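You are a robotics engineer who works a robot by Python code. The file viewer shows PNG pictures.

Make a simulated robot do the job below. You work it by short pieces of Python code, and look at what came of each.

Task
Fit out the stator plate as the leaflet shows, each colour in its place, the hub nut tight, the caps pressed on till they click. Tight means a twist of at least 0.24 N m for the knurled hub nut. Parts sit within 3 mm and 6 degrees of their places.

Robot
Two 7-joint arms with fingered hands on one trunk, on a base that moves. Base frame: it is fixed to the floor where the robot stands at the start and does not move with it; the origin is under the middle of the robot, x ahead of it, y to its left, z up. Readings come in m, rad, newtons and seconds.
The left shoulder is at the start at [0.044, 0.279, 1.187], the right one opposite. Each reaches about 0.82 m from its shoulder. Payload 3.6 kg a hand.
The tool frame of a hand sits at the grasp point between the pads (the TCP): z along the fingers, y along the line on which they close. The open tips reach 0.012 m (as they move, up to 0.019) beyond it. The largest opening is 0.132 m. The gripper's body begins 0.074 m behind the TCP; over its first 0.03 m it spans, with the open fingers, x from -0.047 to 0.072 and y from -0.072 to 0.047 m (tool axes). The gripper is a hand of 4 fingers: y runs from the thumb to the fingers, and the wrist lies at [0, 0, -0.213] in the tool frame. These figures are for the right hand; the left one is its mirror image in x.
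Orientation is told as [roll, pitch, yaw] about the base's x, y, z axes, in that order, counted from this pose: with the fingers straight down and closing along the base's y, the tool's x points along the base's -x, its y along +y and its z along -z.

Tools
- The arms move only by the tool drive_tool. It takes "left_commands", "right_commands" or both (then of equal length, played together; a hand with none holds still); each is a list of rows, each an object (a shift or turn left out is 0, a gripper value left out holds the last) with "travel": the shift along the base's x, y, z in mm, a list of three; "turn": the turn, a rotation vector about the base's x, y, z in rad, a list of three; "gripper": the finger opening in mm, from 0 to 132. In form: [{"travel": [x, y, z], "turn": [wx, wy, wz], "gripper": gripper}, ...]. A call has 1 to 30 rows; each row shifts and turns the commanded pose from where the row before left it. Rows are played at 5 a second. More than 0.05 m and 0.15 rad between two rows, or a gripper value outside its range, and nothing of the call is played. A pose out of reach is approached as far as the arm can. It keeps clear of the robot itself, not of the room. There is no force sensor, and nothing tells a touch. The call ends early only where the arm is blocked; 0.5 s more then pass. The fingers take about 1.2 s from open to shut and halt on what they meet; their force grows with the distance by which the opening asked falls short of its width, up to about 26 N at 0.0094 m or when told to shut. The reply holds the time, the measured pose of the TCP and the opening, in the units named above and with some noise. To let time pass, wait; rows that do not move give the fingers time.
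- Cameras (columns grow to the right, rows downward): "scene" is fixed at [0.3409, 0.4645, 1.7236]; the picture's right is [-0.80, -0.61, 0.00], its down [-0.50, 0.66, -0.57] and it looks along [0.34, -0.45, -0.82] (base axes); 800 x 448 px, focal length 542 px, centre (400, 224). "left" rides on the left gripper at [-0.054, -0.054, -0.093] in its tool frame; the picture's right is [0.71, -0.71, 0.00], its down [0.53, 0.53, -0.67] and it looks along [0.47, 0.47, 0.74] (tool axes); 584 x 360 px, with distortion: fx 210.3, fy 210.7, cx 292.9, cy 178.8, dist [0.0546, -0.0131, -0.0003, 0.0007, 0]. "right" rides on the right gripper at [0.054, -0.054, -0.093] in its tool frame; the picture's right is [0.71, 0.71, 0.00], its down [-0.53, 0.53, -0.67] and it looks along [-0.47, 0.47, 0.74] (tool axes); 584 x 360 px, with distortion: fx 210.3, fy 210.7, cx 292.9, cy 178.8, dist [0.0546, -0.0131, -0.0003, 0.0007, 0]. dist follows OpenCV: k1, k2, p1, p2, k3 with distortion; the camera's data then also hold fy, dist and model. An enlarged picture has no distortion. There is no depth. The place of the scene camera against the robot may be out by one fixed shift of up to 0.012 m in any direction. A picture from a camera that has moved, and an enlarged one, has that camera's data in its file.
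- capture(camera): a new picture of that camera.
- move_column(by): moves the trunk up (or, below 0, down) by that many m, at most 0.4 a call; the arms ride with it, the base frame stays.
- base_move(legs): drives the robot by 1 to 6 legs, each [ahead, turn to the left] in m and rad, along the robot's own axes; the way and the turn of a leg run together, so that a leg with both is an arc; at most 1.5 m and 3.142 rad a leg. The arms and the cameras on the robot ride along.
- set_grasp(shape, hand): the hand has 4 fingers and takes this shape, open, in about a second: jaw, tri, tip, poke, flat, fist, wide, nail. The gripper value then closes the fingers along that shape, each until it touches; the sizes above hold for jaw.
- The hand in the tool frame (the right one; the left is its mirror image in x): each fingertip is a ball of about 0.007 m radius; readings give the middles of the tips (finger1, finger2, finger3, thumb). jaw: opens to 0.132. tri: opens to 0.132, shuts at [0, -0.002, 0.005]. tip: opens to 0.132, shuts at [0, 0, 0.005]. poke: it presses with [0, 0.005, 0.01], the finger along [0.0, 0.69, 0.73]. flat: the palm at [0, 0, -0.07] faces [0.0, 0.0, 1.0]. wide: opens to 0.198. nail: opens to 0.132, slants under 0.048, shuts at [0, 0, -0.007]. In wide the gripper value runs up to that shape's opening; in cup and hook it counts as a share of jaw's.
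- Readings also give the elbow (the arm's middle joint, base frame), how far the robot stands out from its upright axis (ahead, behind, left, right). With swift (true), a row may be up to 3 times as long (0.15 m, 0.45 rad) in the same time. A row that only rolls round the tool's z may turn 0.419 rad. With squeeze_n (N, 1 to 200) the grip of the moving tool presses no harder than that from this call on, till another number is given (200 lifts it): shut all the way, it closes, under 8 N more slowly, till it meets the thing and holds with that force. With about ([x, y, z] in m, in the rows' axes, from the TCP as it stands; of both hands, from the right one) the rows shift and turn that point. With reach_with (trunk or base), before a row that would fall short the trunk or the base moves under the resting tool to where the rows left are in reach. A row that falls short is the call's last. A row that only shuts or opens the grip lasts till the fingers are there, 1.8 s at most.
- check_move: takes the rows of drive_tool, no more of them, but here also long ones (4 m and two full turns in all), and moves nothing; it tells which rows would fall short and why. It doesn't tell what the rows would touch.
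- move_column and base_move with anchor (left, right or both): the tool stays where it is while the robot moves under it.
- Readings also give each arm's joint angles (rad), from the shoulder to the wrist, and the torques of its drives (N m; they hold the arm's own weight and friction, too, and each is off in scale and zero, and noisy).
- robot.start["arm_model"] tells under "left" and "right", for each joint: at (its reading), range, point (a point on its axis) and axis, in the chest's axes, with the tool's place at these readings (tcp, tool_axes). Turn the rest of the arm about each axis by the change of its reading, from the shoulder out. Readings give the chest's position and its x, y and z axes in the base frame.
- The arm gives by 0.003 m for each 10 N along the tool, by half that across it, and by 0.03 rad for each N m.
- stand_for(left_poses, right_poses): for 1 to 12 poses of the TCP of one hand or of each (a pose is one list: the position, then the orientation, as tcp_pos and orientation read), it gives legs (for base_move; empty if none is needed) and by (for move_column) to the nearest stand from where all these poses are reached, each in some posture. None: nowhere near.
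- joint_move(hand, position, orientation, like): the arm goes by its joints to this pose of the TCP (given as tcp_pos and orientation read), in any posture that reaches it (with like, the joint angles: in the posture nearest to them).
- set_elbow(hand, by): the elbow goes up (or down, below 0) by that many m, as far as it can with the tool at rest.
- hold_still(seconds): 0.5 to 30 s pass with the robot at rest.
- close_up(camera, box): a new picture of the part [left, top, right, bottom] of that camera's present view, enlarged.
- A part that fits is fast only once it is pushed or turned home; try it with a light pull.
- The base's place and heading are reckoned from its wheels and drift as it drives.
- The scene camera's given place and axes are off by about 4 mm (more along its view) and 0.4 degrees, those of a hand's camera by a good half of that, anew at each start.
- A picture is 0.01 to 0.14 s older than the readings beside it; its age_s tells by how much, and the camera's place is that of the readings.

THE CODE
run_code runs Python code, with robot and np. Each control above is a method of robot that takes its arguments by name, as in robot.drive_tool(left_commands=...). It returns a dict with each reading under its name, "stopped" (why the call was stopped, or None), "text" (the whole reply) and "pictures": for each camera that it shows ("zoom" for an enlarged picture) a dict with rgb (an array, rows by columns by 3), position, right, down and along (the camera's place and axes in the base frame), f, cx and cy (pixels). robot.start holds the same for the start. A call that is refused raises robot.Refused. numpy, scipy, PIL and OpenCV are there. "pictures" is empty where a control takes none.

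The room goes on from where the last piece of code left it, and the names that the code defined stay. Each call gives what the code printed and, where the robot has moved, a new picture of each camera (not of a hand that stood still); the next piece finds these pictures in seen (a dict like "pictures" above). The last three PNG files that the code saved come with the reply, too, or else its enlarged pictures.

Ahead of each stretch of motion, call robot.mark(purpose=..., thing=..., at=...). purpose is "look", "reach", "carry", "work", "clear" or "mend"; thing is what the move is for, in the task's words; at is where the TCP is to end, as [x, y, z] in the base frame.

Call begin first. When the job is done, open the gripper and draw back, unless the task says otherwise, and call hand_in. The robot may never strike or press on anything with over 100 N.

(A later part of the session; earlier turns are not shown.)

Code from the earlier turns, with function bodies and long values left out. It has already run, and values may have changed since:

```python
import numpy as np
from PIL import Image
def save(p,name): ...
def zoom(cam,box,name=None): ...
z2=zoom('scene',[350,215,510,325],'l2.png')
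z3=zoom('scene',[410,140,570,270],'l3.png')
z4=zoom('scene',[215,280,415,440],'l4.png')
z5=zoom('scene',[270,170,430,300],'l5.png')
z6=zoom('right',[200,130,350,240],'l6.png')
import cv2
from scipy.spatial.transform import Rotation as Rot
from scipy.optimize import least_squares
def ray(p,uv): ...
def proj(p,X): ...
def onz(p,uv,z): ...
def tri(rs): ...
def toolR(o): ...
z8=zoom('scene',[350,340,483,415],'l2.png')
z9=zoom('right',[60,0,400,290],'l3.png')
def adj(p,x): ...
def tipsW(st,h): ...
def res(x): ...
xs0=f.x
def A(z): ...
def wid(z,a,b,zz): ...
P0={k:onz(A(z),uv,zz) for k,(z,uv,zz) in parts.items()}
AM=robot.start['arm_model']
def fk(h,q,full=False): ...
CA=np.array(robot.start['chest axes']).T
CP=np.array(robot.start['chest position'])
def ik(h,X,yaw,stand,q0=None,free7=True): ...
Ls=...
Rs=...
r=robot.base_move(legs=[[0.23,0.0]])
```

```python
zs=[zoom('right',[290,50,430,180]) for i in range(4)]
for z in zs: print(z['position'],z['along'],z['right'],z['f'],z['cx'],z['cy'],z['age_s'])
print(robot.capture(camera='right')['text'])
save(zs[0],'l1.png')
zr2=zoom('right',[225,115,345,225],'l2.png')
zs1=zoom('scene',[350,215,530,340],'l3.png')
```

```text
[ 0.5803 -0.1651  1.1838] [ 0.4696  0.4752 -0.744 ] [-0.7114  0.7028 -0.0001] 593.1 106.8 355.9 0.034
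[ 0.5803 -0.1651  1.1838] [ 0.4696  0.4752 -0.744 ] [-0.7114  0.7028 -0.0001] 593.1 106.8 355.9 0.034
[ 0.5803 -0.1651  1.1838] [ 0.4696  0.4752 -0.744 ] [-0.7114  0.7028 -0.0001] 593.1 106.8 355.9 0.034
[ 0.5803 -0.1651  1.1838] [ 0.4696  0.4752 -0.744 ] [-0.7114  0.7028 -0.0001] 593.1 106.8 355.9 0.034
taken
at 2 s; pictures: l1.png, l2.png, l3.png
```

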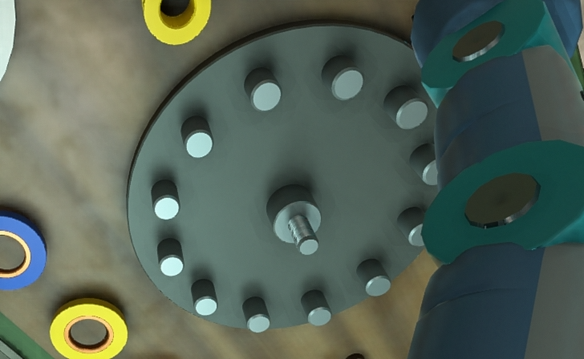

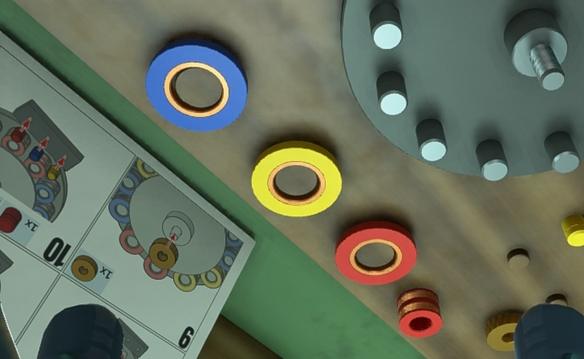

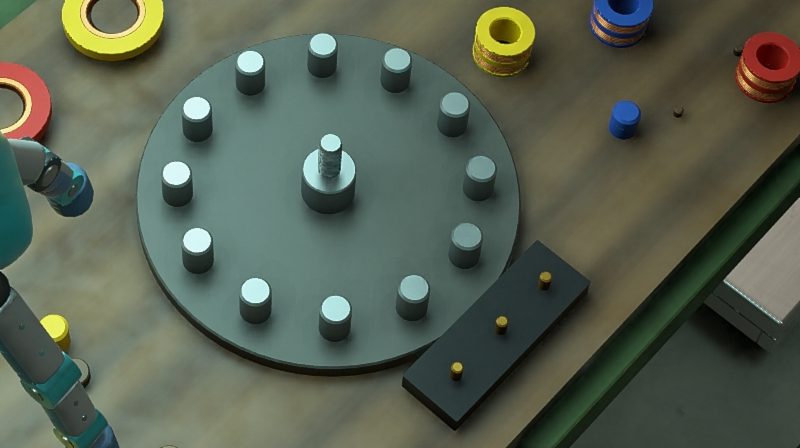

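```python
from scipy import ndimage as ndi
def rect(p,X,half,res):
    n=int(round(half/res));g=np.arange(-n,n+1)*res
    gx,gy=np.meshgrid(g,g)
    W=np.stack([X[0]+gx.ravel(),X[1]+gy.ravel(),np.full(gx.size,X[2])],1)
    uv=proj(p,W).astype(np.float32)-0.5
    h,w=p['rgb'].shape[:2]
    ok=((uv[:,0]>1)&(uv[:,0]<w-2)&(uv[:,1]>1)&(uv[:,1]<h-2)).reshape(gx.shape)
    im=cv2.remap(p['rgb'].astype(np.float32),uv[:,0].reshape(gx.shape),uv[:,1].reshape(gx.shape),cv2.INTER_CUBIC,borderMode=cv2.BORDER_REPLICATE)
    return im,ok,n
def fitc(p,X,r0,search=0.004,dr=0.0006,arc=None,res=0.0001,fixr=False):
    """horizontal circle near X; returns centre (at X's z), radius, rms, share of inliers"""
    X=np.array(X,float)
    im,ok,n=rect(p,X,r0+search+dr+0.0015,res)
    pxm=np.linalg.norm(X-p['position'])/p['f']
    sg=max(1.0,0.6*pxm/res)
    im=np.sqrt(np.clip(im,0,255)+10)
    gx=ndi.gaussian_filter(im,(sg,sg,0),order=(0,1,0))*ok[...,None];gy=ndi.gaussian_filter(im,(sg,sg,0),order=(1,0,0))*ok[...,None]
    th=np.linspace(0,2*np.pi,96,endpoint=False) if arc is None else np.linspace(arc[0],arc[1],72)
    c,s=np.cos(th),np.sin(th)
    m=int(search/res);stp=max(1,int(sg));d=np.arange(-m,m+1,stp)
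    DX,DY=np.meshgrid(d,d);best=(-1,)
    for r in np.arange(r0-dr,r0+dr+1e-9,res*stp)/res if dr>0 else [r0/res]:
        xi=np.rint(n+DX[...,None]+r*c).astype(int);yi=np.rint(n+DY[...,None]+r*s).astype(int)
        GX=gx[yi,xi];GY=gy[yi,xi]
        gr=np.linalg.norm(GX*c[:,None]+GY*s[:,None],axis=-1);gt=np.linalg.norm(-GX*s[:,None]+GY*c[:,None],axis=-1)
        sc=np.sqrt(np.maximum(gr-1.5*gt,0)).mean(-1)
        k=np.unravel_index(sc.argmax(),sc.shape)
        if sc[k]>best[0]: best=(sc[k],DX[k],DY[k],r)
    x=np.array(best[1:],float);w=max(3,1.6*sg)
    for it in range(2):
        o=np.linspace(-w,w,25);rr=x[2]+o
        xs=n+x[0]+rr[None]*c[:,None];ys=n+x[1]+rr[None]*s[:,None]
        g=np.sqrt(sum((ndi.map_coordinates(gx[...,k],[ys,xs],order=1)*c[:,None]+ndi.map_coordinates(gy[...,k],[ys,xs],order=1)*s[:,None])**2 for k in range(3)))
        k=g.argmax(1);gm=g.max(1);v=(k>0)&(k<24)&(gm>0.15*np.median(gm))&(gm>1e-3)
        if v.sum()<10: return None
        i=np.arange(len(th))[v];k=k[v]
        de=0.5*(g[i,k-1]-g[i,k+1])/(g[i,k-1]-2*g[i,k]+g[i,k+1]-1e-12)
        re=rr[k]+de*(o[1]-o[0]);ex=x[0]+re*c[v];ey=x[1]+re*s[v]
        fr=lambda y:np.r_[np.hypot(ex-y[0],ey-y[1])-y[2],(y[2]-r0/res)*(30 if fixr else 0)]
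        f=least_squares(fr,x,loss='cauchy',f_scale=0.3*sg);x=f.x
    e=np.abs(f.fun[:-1]);inl=e<0.7*sg
    return dict(X=X+[x[0]*res,x[1]*res,0],r=x[2]*res,rms=np.sqrt(np.mean(e[inl]**2))*res if inl.any() else 9,q=inl.sum()/len(th))
def draw(p,circles,name,scale=2):
    im=cv2.resize(p['rgb'],None,fx=scale,fy=scale,interpolation=cv2.INTER_CUBIC).copy()
    th=np.linspace(0,2*np.pi,49)
    for X,r in circles:
        uv=(proj(p,np.array(X)+r*np.stack([np.cos(th),np.sin(th),0*th],1)))*scale-0.5
        for u in uv:
            if np.abs(u).max()<1e4: cv2.circle(im,(int(u[0]*16),int(u[1]*16)),14,(255,0,255),-1,cv2.LINE_AA,4)
    if name: Image.fromarray(im).save(name)
    return im
def pinpos(pl,i): # pl: cx,cy,theta,R,z
    a=pl[2]+np.radians(15+30*i);return np.array([pl[0]+pl[3]*np.cos(a),pl[1]+pl[3]*np.sin(a),pl[4]])
pl=np.array([.6262,.040,np.radians(-5.9),.0782,.8647])
for nm,p in [('l1.png',zs[0]),('l2.png',z6),('l3.png',A(zs1))]:
    o=[fitc(p,pinpos(pl,i),.0066,search=.005,dr=.0006) for i in range(12)]
    for i,f in enumerate(o):
        if f: print(i,(f['X']-pinpos(pl,i))*1000,round(f['r']*1000,2),round(f['rms']*1000,2),round(f['q'],2))
    draw(p,[(f['X'],f['r']) for f in o if f],nm)
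```

```text
0 [-0.3987  2.0299  0.    ] 7.02 0.06 1.0
1 [-0.5006  2.764   0.    ] 7.01 0.07 0.95
2 [-1.256   1.6586  0.    ] 7.7 0.11 0.61
3 [-1.7204  2.6691  0.    ] 8.11 0.08 0.8
4 [-2.3861  2.8223  0.    ] 8.11 0.07 0.53
5 [-2.8893  2.7266  0.    ] 8.11 0.1 0.66
6 [-3.425   3.2884  0.    ] 7.05 0.06 0.81
7 [-3.3479  2.3722  0.    ] 7.0 0.05 0.94
8 [-2.8314  1.6013  0.    ] 7.01 0.02 1.0
9 [-2.0446  1.1568  0.    ] 7.01 0.03 1.0
10 [-1.2172  1.1342  0.    ] 7.06 0.04 1.0
11 [-0.6612  1.4675  0.    ] 7.05 0.04 1.0
0 [ 2.735  -0.1324  0.    ] 6.97 0.07 0.98
1 [2.712 0.411 0.   ] 6.94 0.06 0.82
2 [2.7481 1.0324 0.    ] 7.0 0.07 0.83
3 [2.5351 1.6826 0.    ] 7.02 0.1 0.83
4 [2.1197 2.1308 0.    ] 7.01 0.09 1.0
5 [1.6367 2.2302 0.    ] 7.1 0.07 1.0
6 [1.2951 1.6879 0.    ] 7.02 0.05 1.0
7 [1.2221 1.0161 0.    ] 7.02 0.05 1.0
8 [1.4318 0.3035 0.    ] 7.04 0.06 1.0
9 [ 1.9086 -0.2296  0.    ] 7.03 0.07 1.0
10 [ 2.1958 -0.5011  0.    ] 6.99 0.04 1.0
11 [ 2.5318 -0.4517  0.    ] 6.98 0.08 0.98
0 [-0.4599 -0.6509  0.    ] 6.94 0.05 1.0
1 [-0.1302 -0.5083  0.    ] 6.94 0.06 1.0
2 [ 0.1234 -0.3244  0.    ] 6.93 0.06 1.0
3 [ 0.2183 -0.0266  0.    ] 6.91 0.05 1.0
4 [0.0794 0.208  0.    ] 6.91 0.04 1.0
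5 [-0.1599  0.3161  0.    ] 6.89 0.04 1.0
6 [-0.4696  0.3011  0.    ] 6.87 0.06 0.97
7 [-0.7939  0.1843  0.    ] 6.88 0.07 0.95
8 [-1.0403 -0.0323  0.    ] 6.86 0.06 1.0
9 [-1.1072 -0.2758  0.    ] 6.89 0.05 1.0
10 [-1.0338 -0.4852  0.    ] 6.91 0.05 1.0
11 [-0.7848 -0.6273  0.    ] 6.92 0.05 1.0
at 2 s; pictures: l1.png, l2.png, l3.png
```

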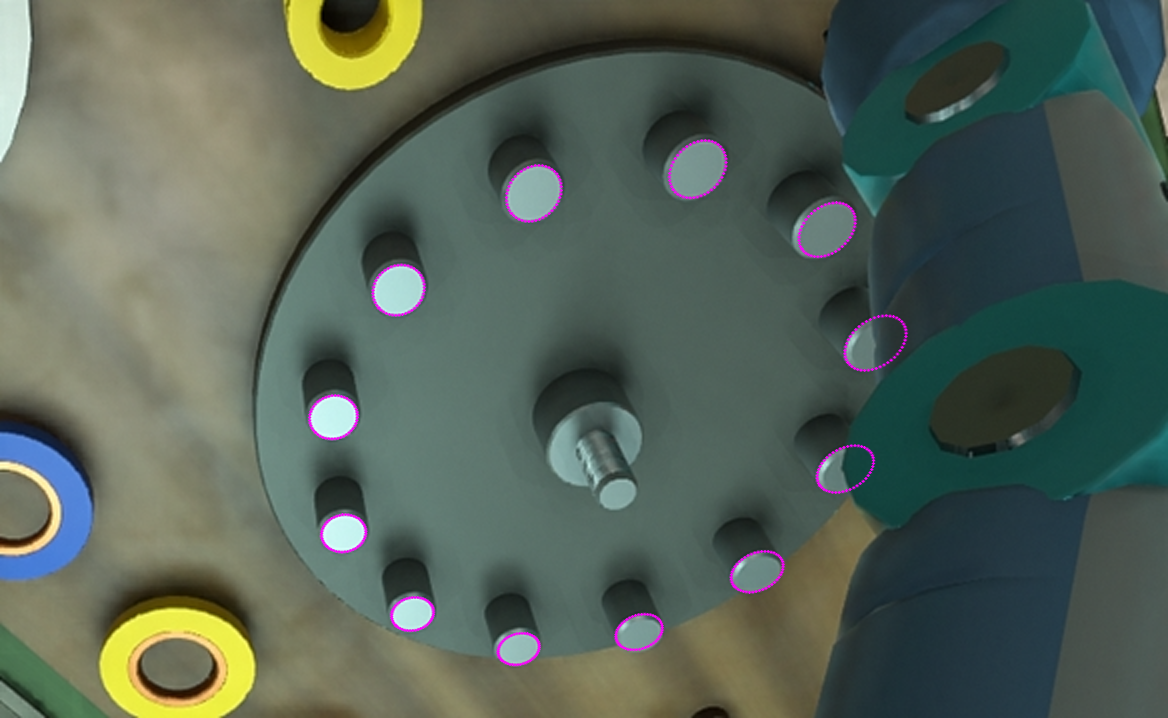

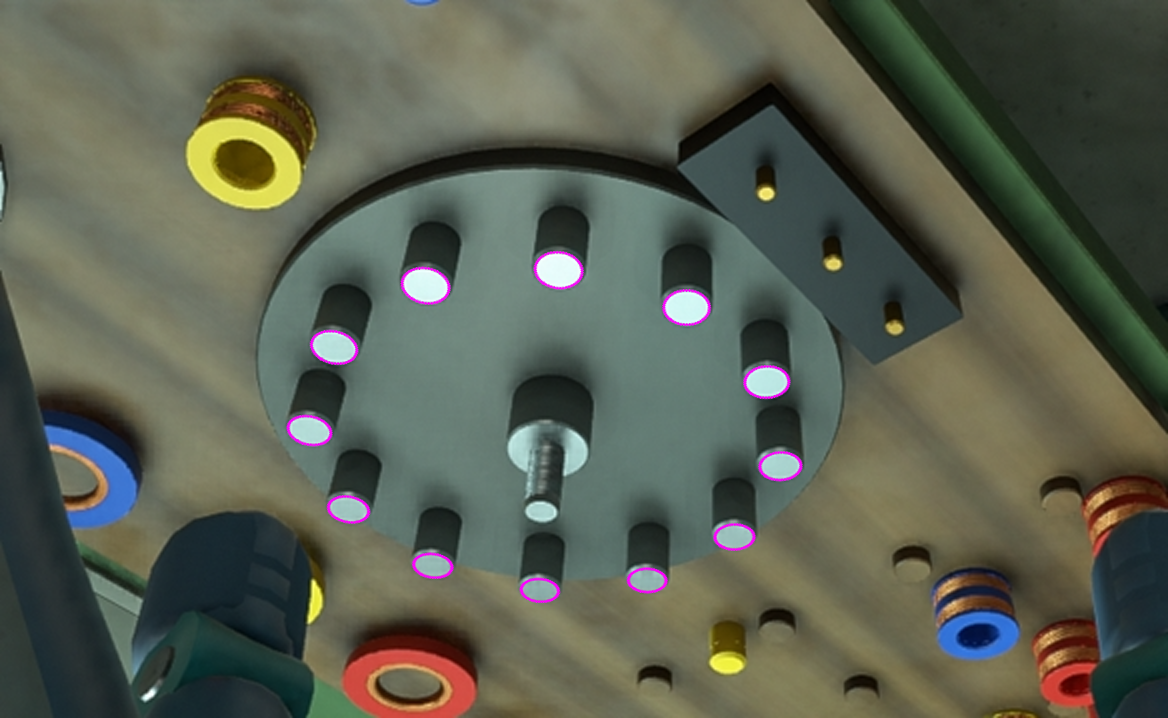

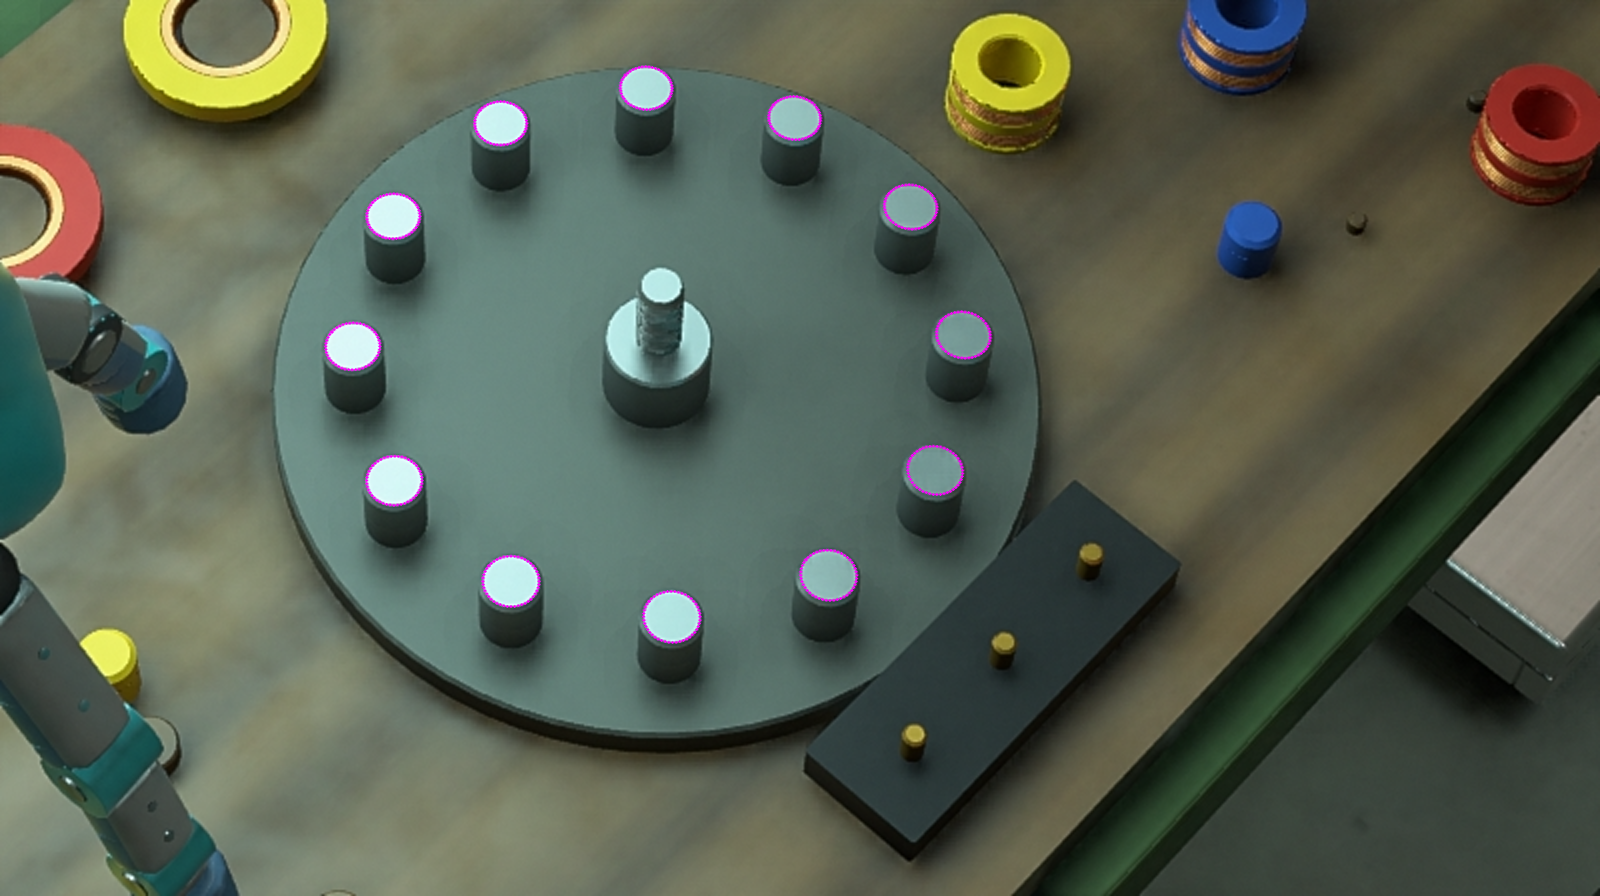

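```python
CAMPOS={'right':np.array([.054,-.054,-.093]),'left':np.array([-.054,-.054,-.093])}
cal={'scene':xs0.copy(),'left':np.zeros(6),'right':np.zeros(6)}
def camR(p): return np.stack([p['right'],p['down'],p['along']],1)
def orth(M):
    u,_,v=np.linalg.svd(M);return u@v
def corr(p,cam,extra=None,c=None):
    c=cal[cam] if c is None else c
    q=dict(p);Rc=orth(camR(p));pos=np.array(p['position'],float)
    if cam=='scene':
        pos=pos+c[:3];Rc=Rot.from_rotvec(c[3:]).as_matrix()@Rc
    else:
        pos=pos+Rc@c[:3];Rc=Rc@Rot.from_rotvec(c[3:]).as_matrix()
    if extra is not None:
        pos=pos+extra[:3];Rc=Rot.from_rotvec(extra[3:]).as_matrix()@Rc
    q['position']=pos;q['right'],q['down'],q['along']=Rc.T
    return q
base_pic={}
def look(cam,Xs,pad):
    """enlarged picture round world points Xs"""
    if cam not in base_pic: base_pic[cam]=robot.capture(camera=cam)['pictures'][cam]
    p=corr(base_pic[cam],cam);Xs=np.atleast_2d(Xs)
    pts=np.concatenate([Xs+d for d in ([pad,0,0],[-pad,0,0],[0,pad,0],[0,-pad,0],[pad*.7,pad*.7,0],[-pad*.7,pad*.7,0],[pad*.7,-pad*.7,0],[-pad*.7,-pad*.7,0])])
    if ((pts-p['position'])@p['along']).min()<0.02: return None
    uv=proj(p,pts);H,W=p['rgb'].shape[:2]
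    lo=uv.min(0);hi=uv.max(0);c=(lo+hi)/2;w=max(hi[0]-lo[0],(hi[1]-lo[1])*W/H,W/6);w=min(w,W);h=w*H/W
    if not(-10<c[0]<W+10 and -10<c[1]<H+10): return None
    l=np.clip(c[0]-w/2,0,W-w);t=np.clip(c[1]-h/2,0,H-h)
    return zoom(cam,[float(l),float(t),float(l+w),float(t+h)])
# features: name -> [centre, radius, class]
F={}
for i in range(12): F['pin%d'%i]=dict(X=pinpos(pl,i),r=.007,c='pin')
for k,v in P0.items():
    c='ring' if k.startswith('ring') else 'cap' if k.startswith('cap') else k if k in('rotor','nut') else 'coil'
    F[k]=dict(X=v.copy(),r=dict(ring=.028,cap=.007,rotor=.0198,nut=.0185,coil=.016)[c],c=c)
F['screw']=dict(X=np.array([.6262,.04,.893]),r=.005,c='screw')
F['hub']=dict(X=np.array([.6262,.04,.869]),r=.0137,c='hub')
for k,u in zip(['termR','termB','termY'],[(545,277),(501,321),(456,368)]): F[k]=dict(X=onz(A(zs1),u,.856),r=.0026,c='term')
OBS=[];SH={}
def observe(shot,cam,p,names,search=.004,minq=.75,ex=None,verbose=True,dr=.0005):
    if shot not in SH: SH[shot]=dict(cam=cam,e=np.zeros(6))
    q=corr(p,cam,SH[shot]['e']);out=[]
    for k in names:
        u=proj(q,F[k]['X'])[0];H,W=p['rgb'].shape[:2]
        if not(0<u[0]<W and 0<u[1]<H): continue
        f=fitc(q,F[k]['X'],F[k]['r'],search=search,dr=dr)
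        if f is None: continue
        good=f['q']>=minq and abs(f['r']-F[k]['r'])<max(0.0005,0.025*F[k]['r'])
        if verbose: print(shot,k,np.round((f['X']-F[k]['X'])[:2]*1000,2),round(f['r']*1000,2),round(f['rms']*1000,2),round(f['q'],2),'' if good else 'REJ')
        if good:
            v=camR(q).T@(f['X']-q['position'])
            OBS[:]=[o for o in OBS if not(o['s']==shot and o['k']==k)]
            OBS.append(dict(s=shot,k=k,d=v/np.linalg.norm(v),rr=f['r']/np.linalg.norm(v),pos=np.array(p['position'],float),R=orth(camR(p)),sig=max(0.25/p['f'],0.00004/np.linalg.norm(v))))
            out.append((f['X'],f['r']))
    return q,out
PINS=['pin%d'%i for i in range(12)]
ims=[]
for p,names in [(z2,PINS+['screw','hub','capY','capB','Y3']),(zs1,['termR','termB','termY']),(z3,['rotor','Y4','B4','B3','R4','ringB']),(z4,['nut','B1','Y1','Y2','R2','B2','capR']),(z5,['ringR','ringY','R1']),(z8,['R3'])]:
    q,o=observe('S','scene',p,names,minq=.6,dr=.001);ims.append(draw(q,o,None,1))
Image.fromarray(np.vstack([np.hstack(ims[0:2]),np.hstack(ims[2:4]),np.hstack(ims[4:6])])).save('l1.png')
```

```text
S pin0 [-0.42 -0.67] 6.91 0.04 1.0 
S pin1 [-0.1  -0.54] 6.91 0.05 1.0 
S pin2 [ 0.17 -0.33] 6.91 0.05 1.0 
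S pin3 [ 0.26 -0.06] 6.9 0.04 1.0 
S pin4 [0.14 0.18] 6.91 0.04 1.0 
S pin5 [-0.12  0.3 ] 6.88 0.05 1.0 
S pin6 [-0.48  0.32] 6.87 0.04 1.0 
S pin7 [-0.79  0.15] 6.87 0.05 1.0 
S pin8 [-1.   -0.04] 6.87 0.05 1.0 
S pin9 [-1.06 -0.3 ] 6.89 0.04 1.0 
S pin10 [-0.98 -0.54] 6.91 0.04 1.0 
S pin11 [-0.74 -0.63] 6.92 0.05 1.0 
S screw [-0.74  0.5 ] 5.04 0.05 1.0 
S hub [-1.45  1.45] 13.23 0.05 0.82 
S capY [-0.69  0.84] 7.56 0.04 0.98 REJ
S capB [-0.62  0.19] 7.52 0.08 0.93 REJ
S Y3 [-0.11  0.14] 16.06 0.08 0.95 
S termR [-0.43 -0.23] 2.96 0.07 0.8 
S termB [-0.74  0.04] 2.94 0.08 0.74 
S termY [-0.25 -0.99] 2.3 0.06 1.0 
S rotor [-0.51  0.28] 19.8 0.12 0.91 
S Y4 [-0.53 -0.7 ] 16.13 0.1 0.81 
S B4 [-0.28  0.05] 16.13 0.11 0.88 
S B3 [-0.    0.08] 16.12 0.11 0.8 
S R4 [-0.05 -0.25] 16.1 0.09 0.83 
S ringB [-0.63  1.12] 28.14 0.1 0.96 
S nut [0.16 0.39] 17.95 0.08 1.0 REJ
S B1 [0.39 0.21] 15.94 0.11 0.93 
S Y1 [0.19 0.49] 16.01 0.11 0.98 
S Y2 [-0.12  0.85] 16.02 0.08 0.96 
S R2 [0.07 0.83] 15.95 0.11 0.94 
S B2 [-0.06  0.72] 15.96 0.1 0.93 
S capR [0.27 0.71] 6.04 0.05 0.95 REJ
S ringR [-0.39  0.61] 28.04 0.1 0.95 
S ringY [-0.68  0.8 ] 28.16 0.1 0.98 
S R1 [-0.23  1.33] 15.88 0.1 0.88 
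S R3 [-0.04 -0.2 ] 15.93 0.06 0.59 REJ
at 2 s; pictures: l1.png
```

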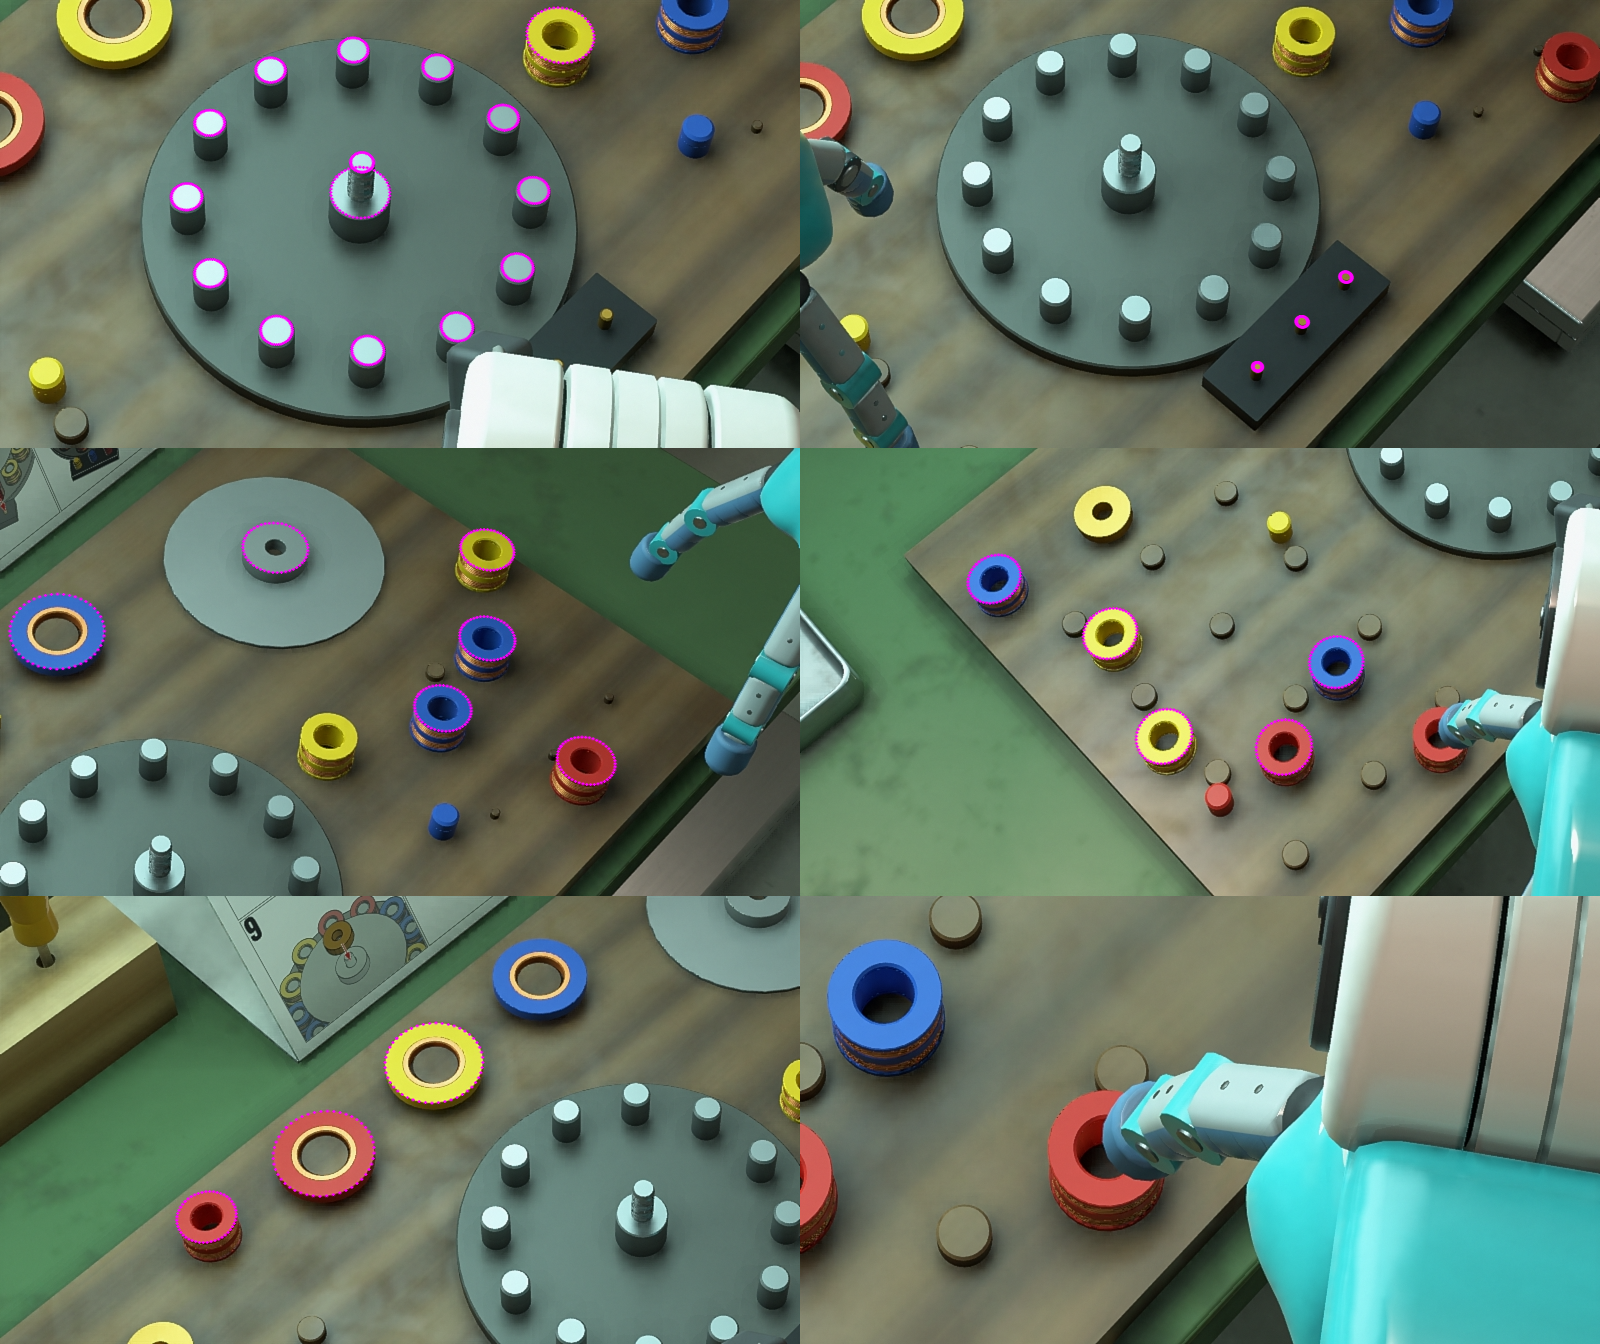

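```python
F['nut']['r']=.018;F['hub']['r']=.0132
for k in('capY','capB','capR'):F[k]['r']=.006
for k in('termY','termB','termR'):F[k]['r']=.0023
q,o=observe('S','scene',z4,['nut','capR','capY'],minq=.6)
q,o=observe('S','scene',z3,['capB'],minq=.6,dr=.0002)
q,o=observe('S','scene',look('scene',F['R3']['X'],.03),['R3'])
q,o=observe('S','scene',look('scene',F['termB']['X'],.04),['termY','termB','termR'],dr=.0001,search=.002,minq=.6)
observe('R0','right',z6,PINS+['screw','Y3','termR','termB','termY','B2','ringR'],search=.005)
observe('R0','right',z9,['R4','B3','B1','Y1','Y2'],search=.005)
observe('R1','right',zs[0],['pin%d'%i for i in(0,1,6,7,8,9,10,11)]+['screw','ringY'],search=.005)
observe('R1','right',zr2,['ringB','ringR','R1'],search=.005)
observe('R1','right',look('right',F['rotor']['X'],.04),['rotor'],search=.005)
observe('R1','right',look('right',F['Y3']['X'],.04),['Y3'],search=.005)
for k in ['Y1','Y2','R2','B2','R3','capR']:
    observe('L1','left',look('left',F[k]['X'],.03),[k],search=.006)
RCL=dict(pin=.007,coil=.016,ring=.028)
def bundle(verbose=True):
    global pl
    shots=[s for s in SH if any(o['s']==s for o in OBS)]
    free=[k for k in F if F[k]['c'] not in('pin','hub','screw') and any(o['k']==k for o in OBS)]
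    cls=sorted({F[k]['c'] for k in F}-{'pin'})
    zc={c:np.mean([F[k]['X'][2] for k in F if F[k]['c']==c]) for c in cls}
    x0=np.r_[cal['scene'],cal['left'],cal['right'],pl,[zc[c] for c in cls],np.concatenate([F[k]['X'][:2] for k in free]),np.concatenate([SH[s]['e'] for s in shots])]
    i0=23;i1=i0+len(cls);i2=i1+2*len(free)
    oS=np.array([shots.index(o['s']) for o in OBS]);ks=list(F);oK=np.array([ks.index(o['k']) for o in OBS])
    oP=np.array([o['pos'] for o in OBS]);oR=np.array([o['R'] for o in OBS]);oD=np.array([o['d'] for o in OBS]);sig=np.array([o['sig'] for o in OBS])
    oC=np.array([['scene','left','right'].index(SH[o['s']]['cam']) for o in OBS]);isS=oC==0
    e1=np.cross(oD,[0,1,0.]);e1/=np.linalg.norm(e1,axis=1)[:,None];e2=np.cross(oD,e1)
    pri=np.array([SH[s].get('pri',[.0006]*3+[.0015]*3) for s in shots])
    def pts(x):
        P=np.zeros((len(ks),3));p=x[18:23]
        for j,k in enumerate(ks):
            c=F[k]['c']
            if c=='pin':P[j]=pinpos(p,int(k[3:]))
            else:
                P[j,2]=x[i0+cls.index(c)]
                P[j,:2]=p[:2] if c in('hub','screw') else x[i1+2*free.index(k):][:2] if k in free else F[k]['X'][:2]
        return P
    def rs(x):
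        P=pts(x)[oK];c=x[:18].reshape(3,6)[oC];e=x[i2:].reshape(-1,6)[oS]
        Rc=Rot.from_rotvec(c[:,3:]).as_matrix()
        pos=oP+np.where(isS[:,None],c[:,:3],np.einsum('nij,nj->ni',oR,c[:,:3]))+e[:,:3]
        Rw=Rot.from_rotvec(e[:,3:]).as_matrix()@np.where(isS[:,None,None],Rc@oR,oR@Rc)
        v=np.einsum('nji,nj->ni',Rw,P-pos);v/=np.linalg.norm(v,axis=1)[:,None]
        r1=np.stack([(v*e1).sum(1),(v*e2).sum(1)],1)/sig[:,None]
        r1=r1/np.sqrt(np.sqrt(1+(r1**2).sum(1)/4))[:,None]
        return np.r_[r1.ravel(),x[:3]/.01,x[3:6]/.006,x[6:9]/.002,x[9:12]/.004,x[12:15]/.002,x[15:18]/.004,(x[i2:].reshape(-1,6)/pri).ravel(),(x[i0:i1]-x0[i0:i1])/.02]
    f=least_squares(rs,x0,x_scale=1e-3);x=f.x
    cal['scene'],cal['left'],cal['right']=x[:18].reshape(3,6).copy();pl=x[18:23].copy()
    for k,P in zip(ks,pts(x)):F[k]['X']=P
    for s,e in zip(shots,x[i2:].reshape(-1,6)):SH[s]['e']=e
    r=np.linalg.norm(f.fun[:2*len(OBS)].reshape(-1,2),axis=1)
    sd=np.sqrt(np.diag(np.linalg.inv(f.jac.T@f.jac)))
    if verbose:
        print('rms',np.sqrt(np.mean(r**2)).round(2),'worst',[(OBS[i]['s'],OBS[i]['k'],r[i].round(1)) for i in np.argsort(-r)[:5]])
        for j,c in enumerate(cal):print(c,np.round(cal[c]*1000,2),np.round(sd[6*j:6*j+6]*1000,1))
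        print('plate',pl,np.degrees(pl[2]),np.round(sd[18:23]*1000,2))
        print({c:round(x[i0+j],4) for j,c in enumerate(cls)})
SH['S']['pri']=[1e-5]*6;SH['R0']['pri']=[.003,.003,.0006,.0015,.0015,.005]
bundle()
for s in SH:print(s,SH[s]['e']*1000)
```

```text
S nut [0.16 0.39] 17.95 0.08 1.0 
S capR [0.27 0.71] 6.04 0.05 0.95 
S capY [0.18 0.08] 6.38 0.13 0.62 
S capB [-0.14 -1.06] 6.32 0.08 0.6 
S R3 [ 0.01 -0.14] 15.91 0.05 0.78 
S termY [-0.29 -0.95] 2.25 0.04 1.0 
S termB [-0.59 -0.55] 2.26 0.04 0.81 
S termR [-0.31 -0.85] 2.24 0.06 0.81 
R0 pin0 [ 2.7  -0.13] 6.97 0.07 0.98 
R0 pin1 [2.68 0.41] 6.94 0.06 0.82 
R0 pin2 [2.72 1.03] 7.0 0.07 0.83 
R0 pin3 [2.53 1.69] 7.02 0.11 0.84 
R0 pin4 [2.11 2.14] 7.0 0.09 1.0 
R0 pin5 [1.63 2.24] 7.1 0.07 1.0 
R0 pin6 [1.29 1.69] 7.02 0.05 1.0 
R0 pin7 [1.21 1.02] 7.02 0.05 1.0 
R0 pin8 [1.42 0.31] 7.03 0.06 1.0 
R0 pin9 [ 1.89 -0.23] 7.03 0.07 1.0 
R0 pin10 [ 2.17 -0.5 ] 6.99 0.04 1.0 
R0 pin11 [ 2.5  -0.45] 6.98 0.08 0.98 
R0 screw [1.39 0.27] 5.15 0.07 1.0 
R0 Y3 [3.16 0.8 ] 16.22 0.1 1.0 
R0 termR [0.84 0.29] 2.38 0.05 1.0 
R0 termB [0.52 0.9 ] 2.42 0.06 0.86 
R0 termY [0.77 0.8 ] 2.46 0.08 0.72 REJ
R0 B2 [2.29 5.41] 16.25 0.15 0.89 
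R0 ringR [6.44 6.32] 28.49 0.14 0.62 REJ
R0 R4 [ 1.36 -0.33] 16.38 0.19 0.97 
R0 B3 [2.69 0.14] 16.17 0.16 1.0 
R0 B1 [3.54 3.47] 16.39 0.57 0.79 
R0 Y1 [2.76 4.16] 16.33 0.36 1.0 
R0 Y2 [2.09 5.09] 16.53 0.39 0.97 REJ
R1 pin0 [-0.39  2.03] 7.02 0.06 1.0 
R1 pin1 [-0.5   2.77] 7.01 0.07 0.95 
R1 pin6 [-3.43  3.29] 7.05 0.06 0.81 
R1 pin7 [-3.35  2.37] 7.0 0.05 0.94 
R1 pin8 [-2.83  1.6 ] 7.01 0.02 1.0 
R1 pin9 [-2.04  1.15] 7.01 0.03 1.0 
R1 pin10 [-1.21  1.13] 7.06 0.04 1.0 
R1 pin11 [-0.66  1.47] 7.05 0.04 1.0 
R1 screw [-1.85  2.2 ] 5.06 0.04 1.0 
R1 ringY [1.42 7.59] 28.86 0.09 0.65 REJ
R1 ringB [1.75 5.85] 28.8 0.1 0.97 REJ
R1 ringR [-3.15  3.43] 27.98 0.09 0.46 REJ
R1 R1 [0.18 5.65] 16.65 0.14 0.66 REJ
R1 rotor [ 0.56 -3.65] 19.93 0.05 1.0 
R1 Y3 [-2.03  1.69] 16.31 0.06 0.9 
L1 Y1 [-0.24  3.39] 16.27 0.04 0.77 
L1 Y2 [-1.78  4.4 ] 16.28 0.04 0.88 
L1 R2 [-2.86  3.99] 16.27 0.05 0.82 
L1 B2 [-2.84  2.72] 16.35 0.05 0.82 
L1 R3 [-4.16  2.01] 16.54 0.06 0.47 REJ
L1 capR [-1.79  4.07] 6.1 0.03 0.9 
rms 0.21 worst [('R0', 'pin5', np.float64(0.6)), ('R1', 'pin6', np.float64(0.5)), ('S', 'R2', np.float64(0.5)), ('R0', 'B3', np.float64(0.4)), ('R0', 'Y1', np.float64(0.4))]
scene [ 4.98  0.72  5.55 -1.78 -2.96  2.93] [2.7 3.3 3.6 1.2 1.2 2.5]
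left [ 0.18  0.28 -0.78  0.85  0.66 -1.13] [1.8 1.6 1.5 3.5 3.5 2.9]
right [ 0.43 -0.82  0.93 -6.5  -1.69  0.71] [1.7 1.7 1.6 1.4 2.1 2.1]
plate [ 0.6253  0.0405 -0.1118  0.0783  0.8699] -6.403345489964268 [1.62 1.6  2.55 0.46 2.34]
{'cap': np.float64(0.8558), 'coil': np.float64(0.8607), 'hub': np.float64(0.8709), 'nut': np.float64(0.846), 'ring': np.float64(0.844), 'rotor': np.float64(0.8522), 'screw': np.float64(0.8969), 'term': np.float64(0.8609)}
S [ 0.  0.  0. -0. -0.  0.]
R0 [-1.1292  0.2432  0.1818  0.4059 -0.7819  2.3495]
R1 [ 0.0188  0.0185 -0.2937  0.1632  0.0593 -0.4456]
L1 [ 0.0085 -0.0307  0.0691 -0.0577 -0.1104  0.1806]
at 2 s; pictures: 043_zoom.png, 044_zoom.png, 045_zoom.png
```

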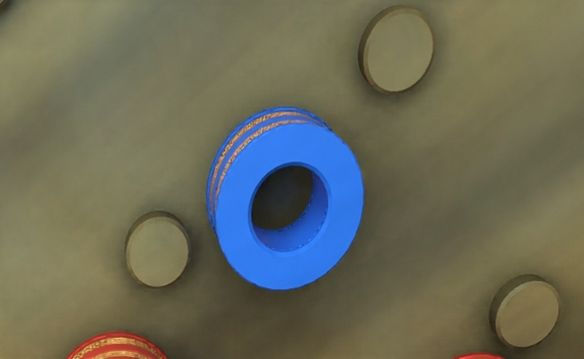

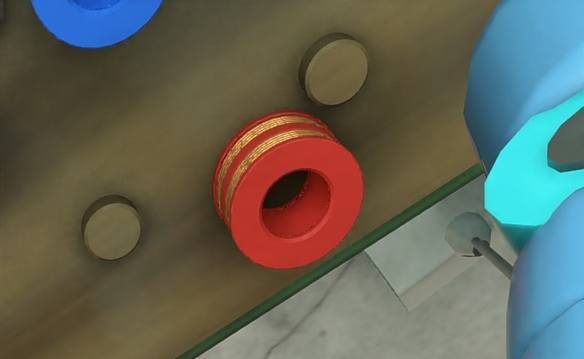

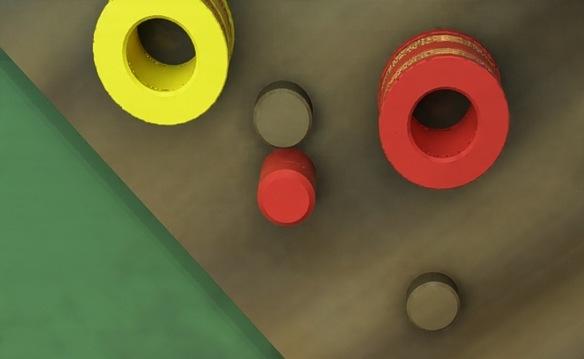

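```python
for k in('ringB','ringY','ringR'):
    q=corr(z5,'scene');F[k]['X']=onz(q,proj(corr(z5,'scene'),F[k]['X'])[0],.849)
for k in ['ringB','ringY','ringR','R1']:
    observe('R1','right',look('right',F[k]['X'],.04),[k],search=.004,minq=.6)
observe('R1','right',look('right',F['nut']['X'],.04),['nut'],search=.004,minq=.6)
bundle()
def fitz(p,X,r,z0,z1,span=1.0,n=3):
    d=np.array(p['position'])-X;a0=np.arctan2(d[1],d[0]);th=a0+np.linspace(-span,span,60)
    zs_=np.arange(z0,z1,0.00005);im=ndi.gaussian_filter(np.sqrt(p['rgb'].astype(float)+10),(.5,.5,0));V=[]
    for z in zs_:
        uv=proj(p,np.stack([X[0]+r*np.cos(th),X[1]+r*np.sin(th),0*th+z],1))-.5
        V.append(np.stack([ndi.map_coordinates(im[...,k],[uv[:,1],uv[:,0]],order=1) for k in range(3)],1))
    g=np.linalg.norm(ndi.gaussian_filter1d(np.array(V),3,axis=0,order=1),axis=2).mean(1)
    from scipy.signal import find_peaks
    pk,_=find_peaks(g);pk=pk[np.argsort(-g[pk])[:n]]
    return [(round(zs_[i],4),round(g[i],2)) for i in sorted(pk)]
def S_(k,pad=.035): return corr(look('scene',F[k]['X'],pad),'scene')
ims=[]
for k,r,z0,z1 in [('pin3',.008,.84,.872),('hub',.0138,.84,.875),('ringY',.028,.83,.852),('Y3',.016,.83,.865),('rotor',.0198,.83,.856),('capB',.0075,.83,.858),('termB',.003,.84,.862)]:
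    q=S_(k);print(k,F[k]['X'],fitz(q,F[k]['X'],r,z0,z1,n=4));ims.append(q['rgb'])
q=corr(z4,'scene');print('nut',F['nut']['X'],fitz(q,F['nut']['X'],.018,.825,.85))
q=corr(zs1,'scene');print('plate',fitz(q,F['hub']['X'],.1,.83,.86,span=.4))
Image.fromarray(np.vstack([np.hstack([ims[1],ims[2]]),np.hstack([ims[4],ims[6]])])).save('l1.png')
```

```text
R1 ringB [0.81 4.52] 28.36 0.06 0.8 
R1 ringY [-3.52  1.39] 27.83 0.05 0.44 REJ
R1 ringR [-3.68  0.51] 27.84 0.06 0.49 REJ
R1 R1 [0.11 0.25] 16.09 0.1 0.81 
R1 nut [-4.16 -3.06] 18.62 0.1 0.4 REJ
rms 0.24 worst [('S', 'ringB', np.float64(0.7)), ('R1', 'pin6', np.float64(0.6)), ('R0', 'pin5', np.float64(0.6)), ('R0', 'pin1', np.float64(0.5)), ('S', 'R2', np.float64(0.4))]
scene [ 4.96  0.6   5.23 -1.93 -3.08  2.85] [2.6 3.3 3.6 1.2 1.  2.5]
left [ 0.31  0.35 -0.86  0.77  0.77 -1.01] [1.8 1.6 1.5 3.5 3.5 2.9]
right [ 0.44 -0.66  0.96 -6.29 -1.49  0.97] [1.7 1.6 1.6 1.3 2.  2.1]
plate [ 0.6252  0.0405 -0.1119  0.0783  0.8702] -6.410580282505853 [1.61 1.59 2.53 0.46 2.32]
{'cap': np.float64(0.8561), 'coil': np.float64(0.861), 'hub': np.float64(0.8712), 'nut': np.float64(0.846), 'ring': np.float64(0.8543), 'rotor': np.float64(0.8526), 'screw': np.float64(0.8972), 'term': np.float64(0.8612)}
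pin3 [0.6135 0.1179 0.8702] [(np.float64(0.8492), np.float64(0.13)), (np.float64(0.8531), np.float64(0.02)), (np.float64(0.8689), np.float64(0.15)), (np.float64(0.8718), np.float64(0.07))]
hub [0.6252 0.0405 0.8712] [(np.float64(0.8488), np.float64(0.12)), (np.float64(0.8504), np.float64(0.02)), (np.float64(0.8699), np.float64(0.17)), (np.float64(0.8723), np.float64(0.22))]
ringY [0.785  0.0234 0.8543] [(np.float64(0.8394), np.float64(0.03)), (np.float64(0.8416), np.float64(0.03)), (np.float64(0.8423), np.float64(0.03)), (np.float64(0.8474), np.float64(0.2))]
Y3 [ 0.6039 -0.093   0.861 ] [(np.float64(0.8412), np.float64(0.2)), (np.float64(0.8427), np.float64(0.15)), (np.float64(0.8527), np.float64(0.17)), (np.float64(0.8608), np.float64(0.28))]
rotor [ 0.7099 -0.1963  0.8526] [(np.float64(0.8388), np.float64(0.03)), (np.float64(0.842), np.float64(0.18)), (np.float64(0.8434), np.float64(0.02)), (np.float64(0.8524), np.float64(0.2))]
capB [ 0.5257 -0.0923  0.8561] [(np.float64(0.839), np.float64(0.15)), (np.float64(0.8483), np.float64(0.06)), (np.float64(0.8491), np.float64(0.05)), (np.float64(0.854), np.float64(0.16))]
termB [0.5096 0.0535 0.8612] [(np.float64(0.8465), np.float64(0.02)), (np.float64(0.8476), np.float64(0.02)), (np.float64(0.8511), np.float64(0.12)), (np.float64(0.8601), np.float64(0.23))]
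nut [0.7842 0.2492 0.846 ] [(np.float64(0.829), np.float64(0.03)), (np.float64(0.8367), np.float64(0.04)), (np.float64(0.8458), np.float64(0.26))]
plate [(np.float64(0.8387), np.float64(0.13)), (np.float64(0.8473), np.float64(0.13)), (np.float64(0.8507), np.float64(0.14))]
at 2 s; pictures: l1.png
```

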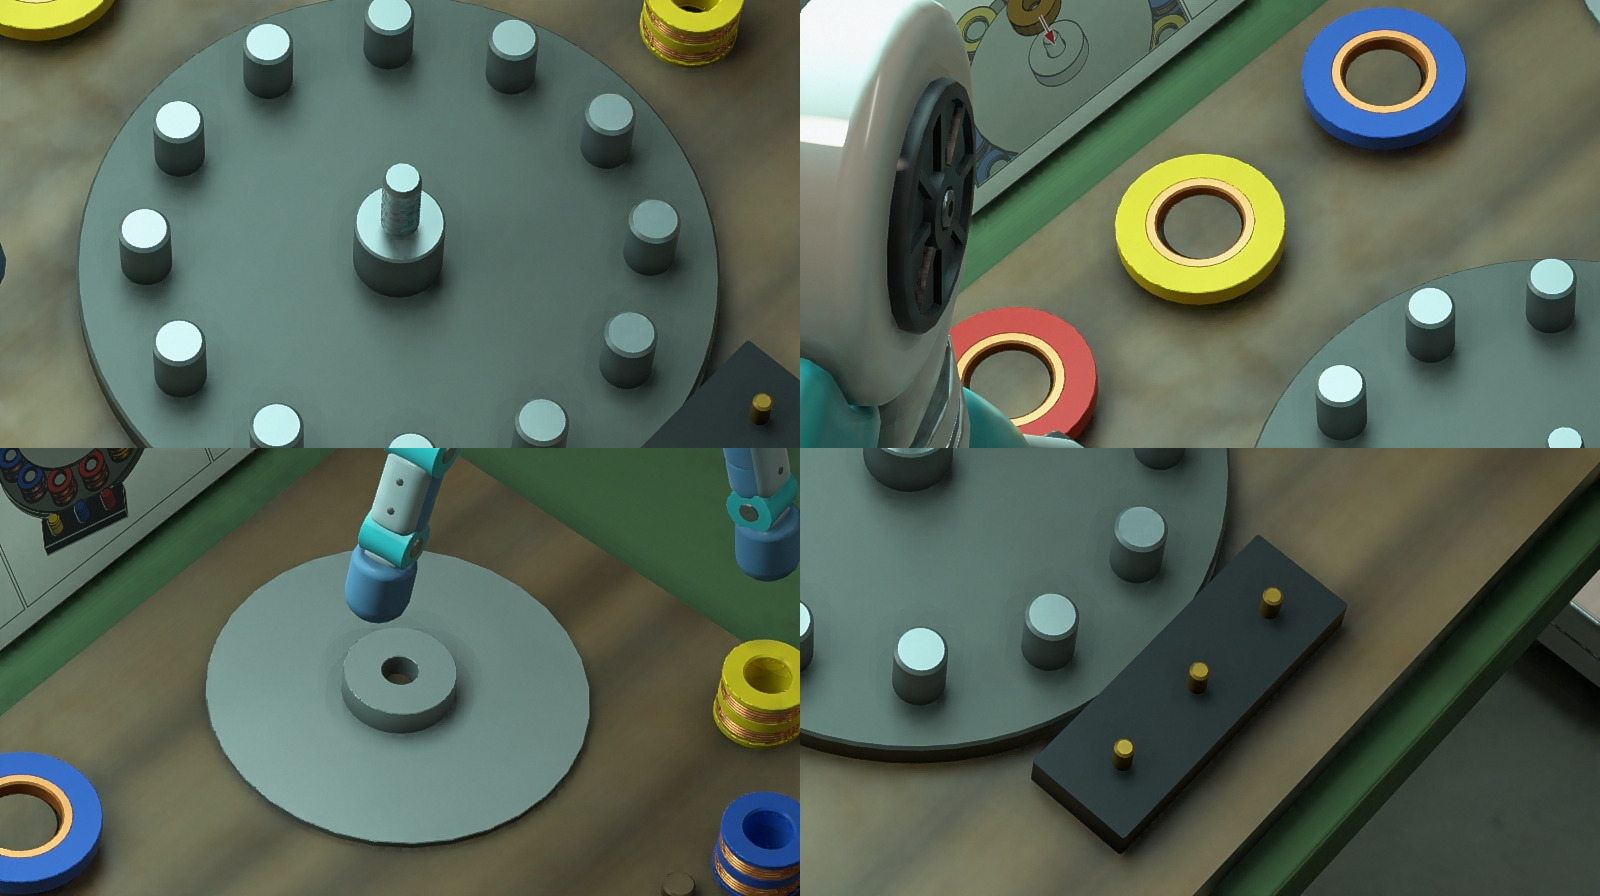

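```python
ims=[]
for k in ['ringB','ringY','ringR']:
    qs=corr(z5,'scene');fs=fitc(qs,F[k]['X'],.028,search=.006);fs2=fitc(qs,fs['X'],.0173,search=.002,dr=.001)
    p=look('right',F[k]['X'],.04);qr=corr(p,'right',SH['R1']['e']);fr=fitc(qr,F[k]['X'],.028,search=.01);fr2=fitc(qr,fr['X'],.0173,search=.002,dr=.001)
    print(k,fs,fs2,fr,fr2,sep='\n')
    print(tri([(q['position'],(f['X']-q['position'])/np.linalg.norm(f['X']-q['position'])) for q,f in((qs,fs),(qr,fr))]))
    ims.append(draw(qr,[(fr['X'],fr['r']),(fr2['X'],fr2['r'])],None,1))
Image.fromarray(np.hstack(ims)).save('l1.png')
```

```text
ringB
{'X': array([ 0.7756, -0.0631,  0.8543]), 'r': np.float64(0.0280394689485503), 'rms': np.float64(9.664341714497269e-05), 'q': np.float64(0.9479166666666666)}
{'X': array([ 0.7756, -0.0632,  0.8543]), 'r': np.float64(0.01784618988589053), 'rms': np.float64(7.874823330134122e-05), 'q': np.float64(0.9895833333333334)}
{'X': array([ 0.7758, -0.0631,  0.8543]), 'r': np.float64(0.027880743277914396), 'rms': np.float64(5.991225209067639e-05), 'q': np.float64(0.8541666666666666)}
{'X': array([ 0.7758, -0.0631,  0.8543]), 'r': np.float64(0.017773051929738753), 'rms': np.float64(3.1921122468583046e-05), 'q': np.float64(1.0)}
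(array([ 0.7757, -0.0631,  0.8543]), [np.float64(8.011619770568631e-05), np.float64(8.011619770563618e-05)])
ringY
{'X': array([0.7851, 0.0234, 0.8543]), 'r': np.float64(0.028079633727433963), 'rms': np.float64(8.939357661251073e-05), 'q': np.float64(0.9583333333333334)}
{'X': array([0.7838, 0.0224, 0.8543]), 'r': np.float64(0.01615834038993459), 'rms': np.float64(0.00010879725059440509), 'q': np.float64(0.4583333333333333)}
{'X': array([0.7852, 0.0233, 0.8543]), 'r': np.float64(0.028002338372595956), 'rms': np.float64(6.185036713966825e-05), 'q': np.float64(0.96875)}
{'X': array([0.7853, 0.0234, 0.8543]), 'r': np.float64(0.017611625435533858), 'rms': np.float64(4.1073618322926075e-05), 'q': np.float64(1.0)}
(array([0.7851, 0.0233, 0.8543]), [np.float64(5.4212951960667435e-05), np.float64(5.421295196073105e-05)])
ringR
{'X': array([0.7942, 0.1078, 0.8543]), 'r': np.float64(0.02797323895622717), 'rms': np.float64(0.00010881759990215397), 'q': np.float64(0.9583333333333334)}
{'X': array([0.7943, 0.1076, 0.8543]), 'r': np.float64(0.01778639455789126), 'rms': np.float64(6.557905539535828e-05), 'q': np.float64(1.0)}
{'X': array([0.7944, 0.1077, 0.8543]), 'r': np.float64(0.028010944394564963), 'rms': np.float64(7.904379289379398e-05), 'q': np.float64(0.8854166666666666)}
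{'X': array([0.7944, 0.1079, 0.8543]), 'r': np.float64(0.017761326555723343), 'rms': np.float64(4.6977090560279674e-05), 'q': np.float64(0.9166666666666666)}
(array([0.7943, 0.1077, 0.8543]), [np.float64(6.464200123070345e-05), np.float64(6.464200123067158e-05)])
at 2 s; pictures: l1.png
```

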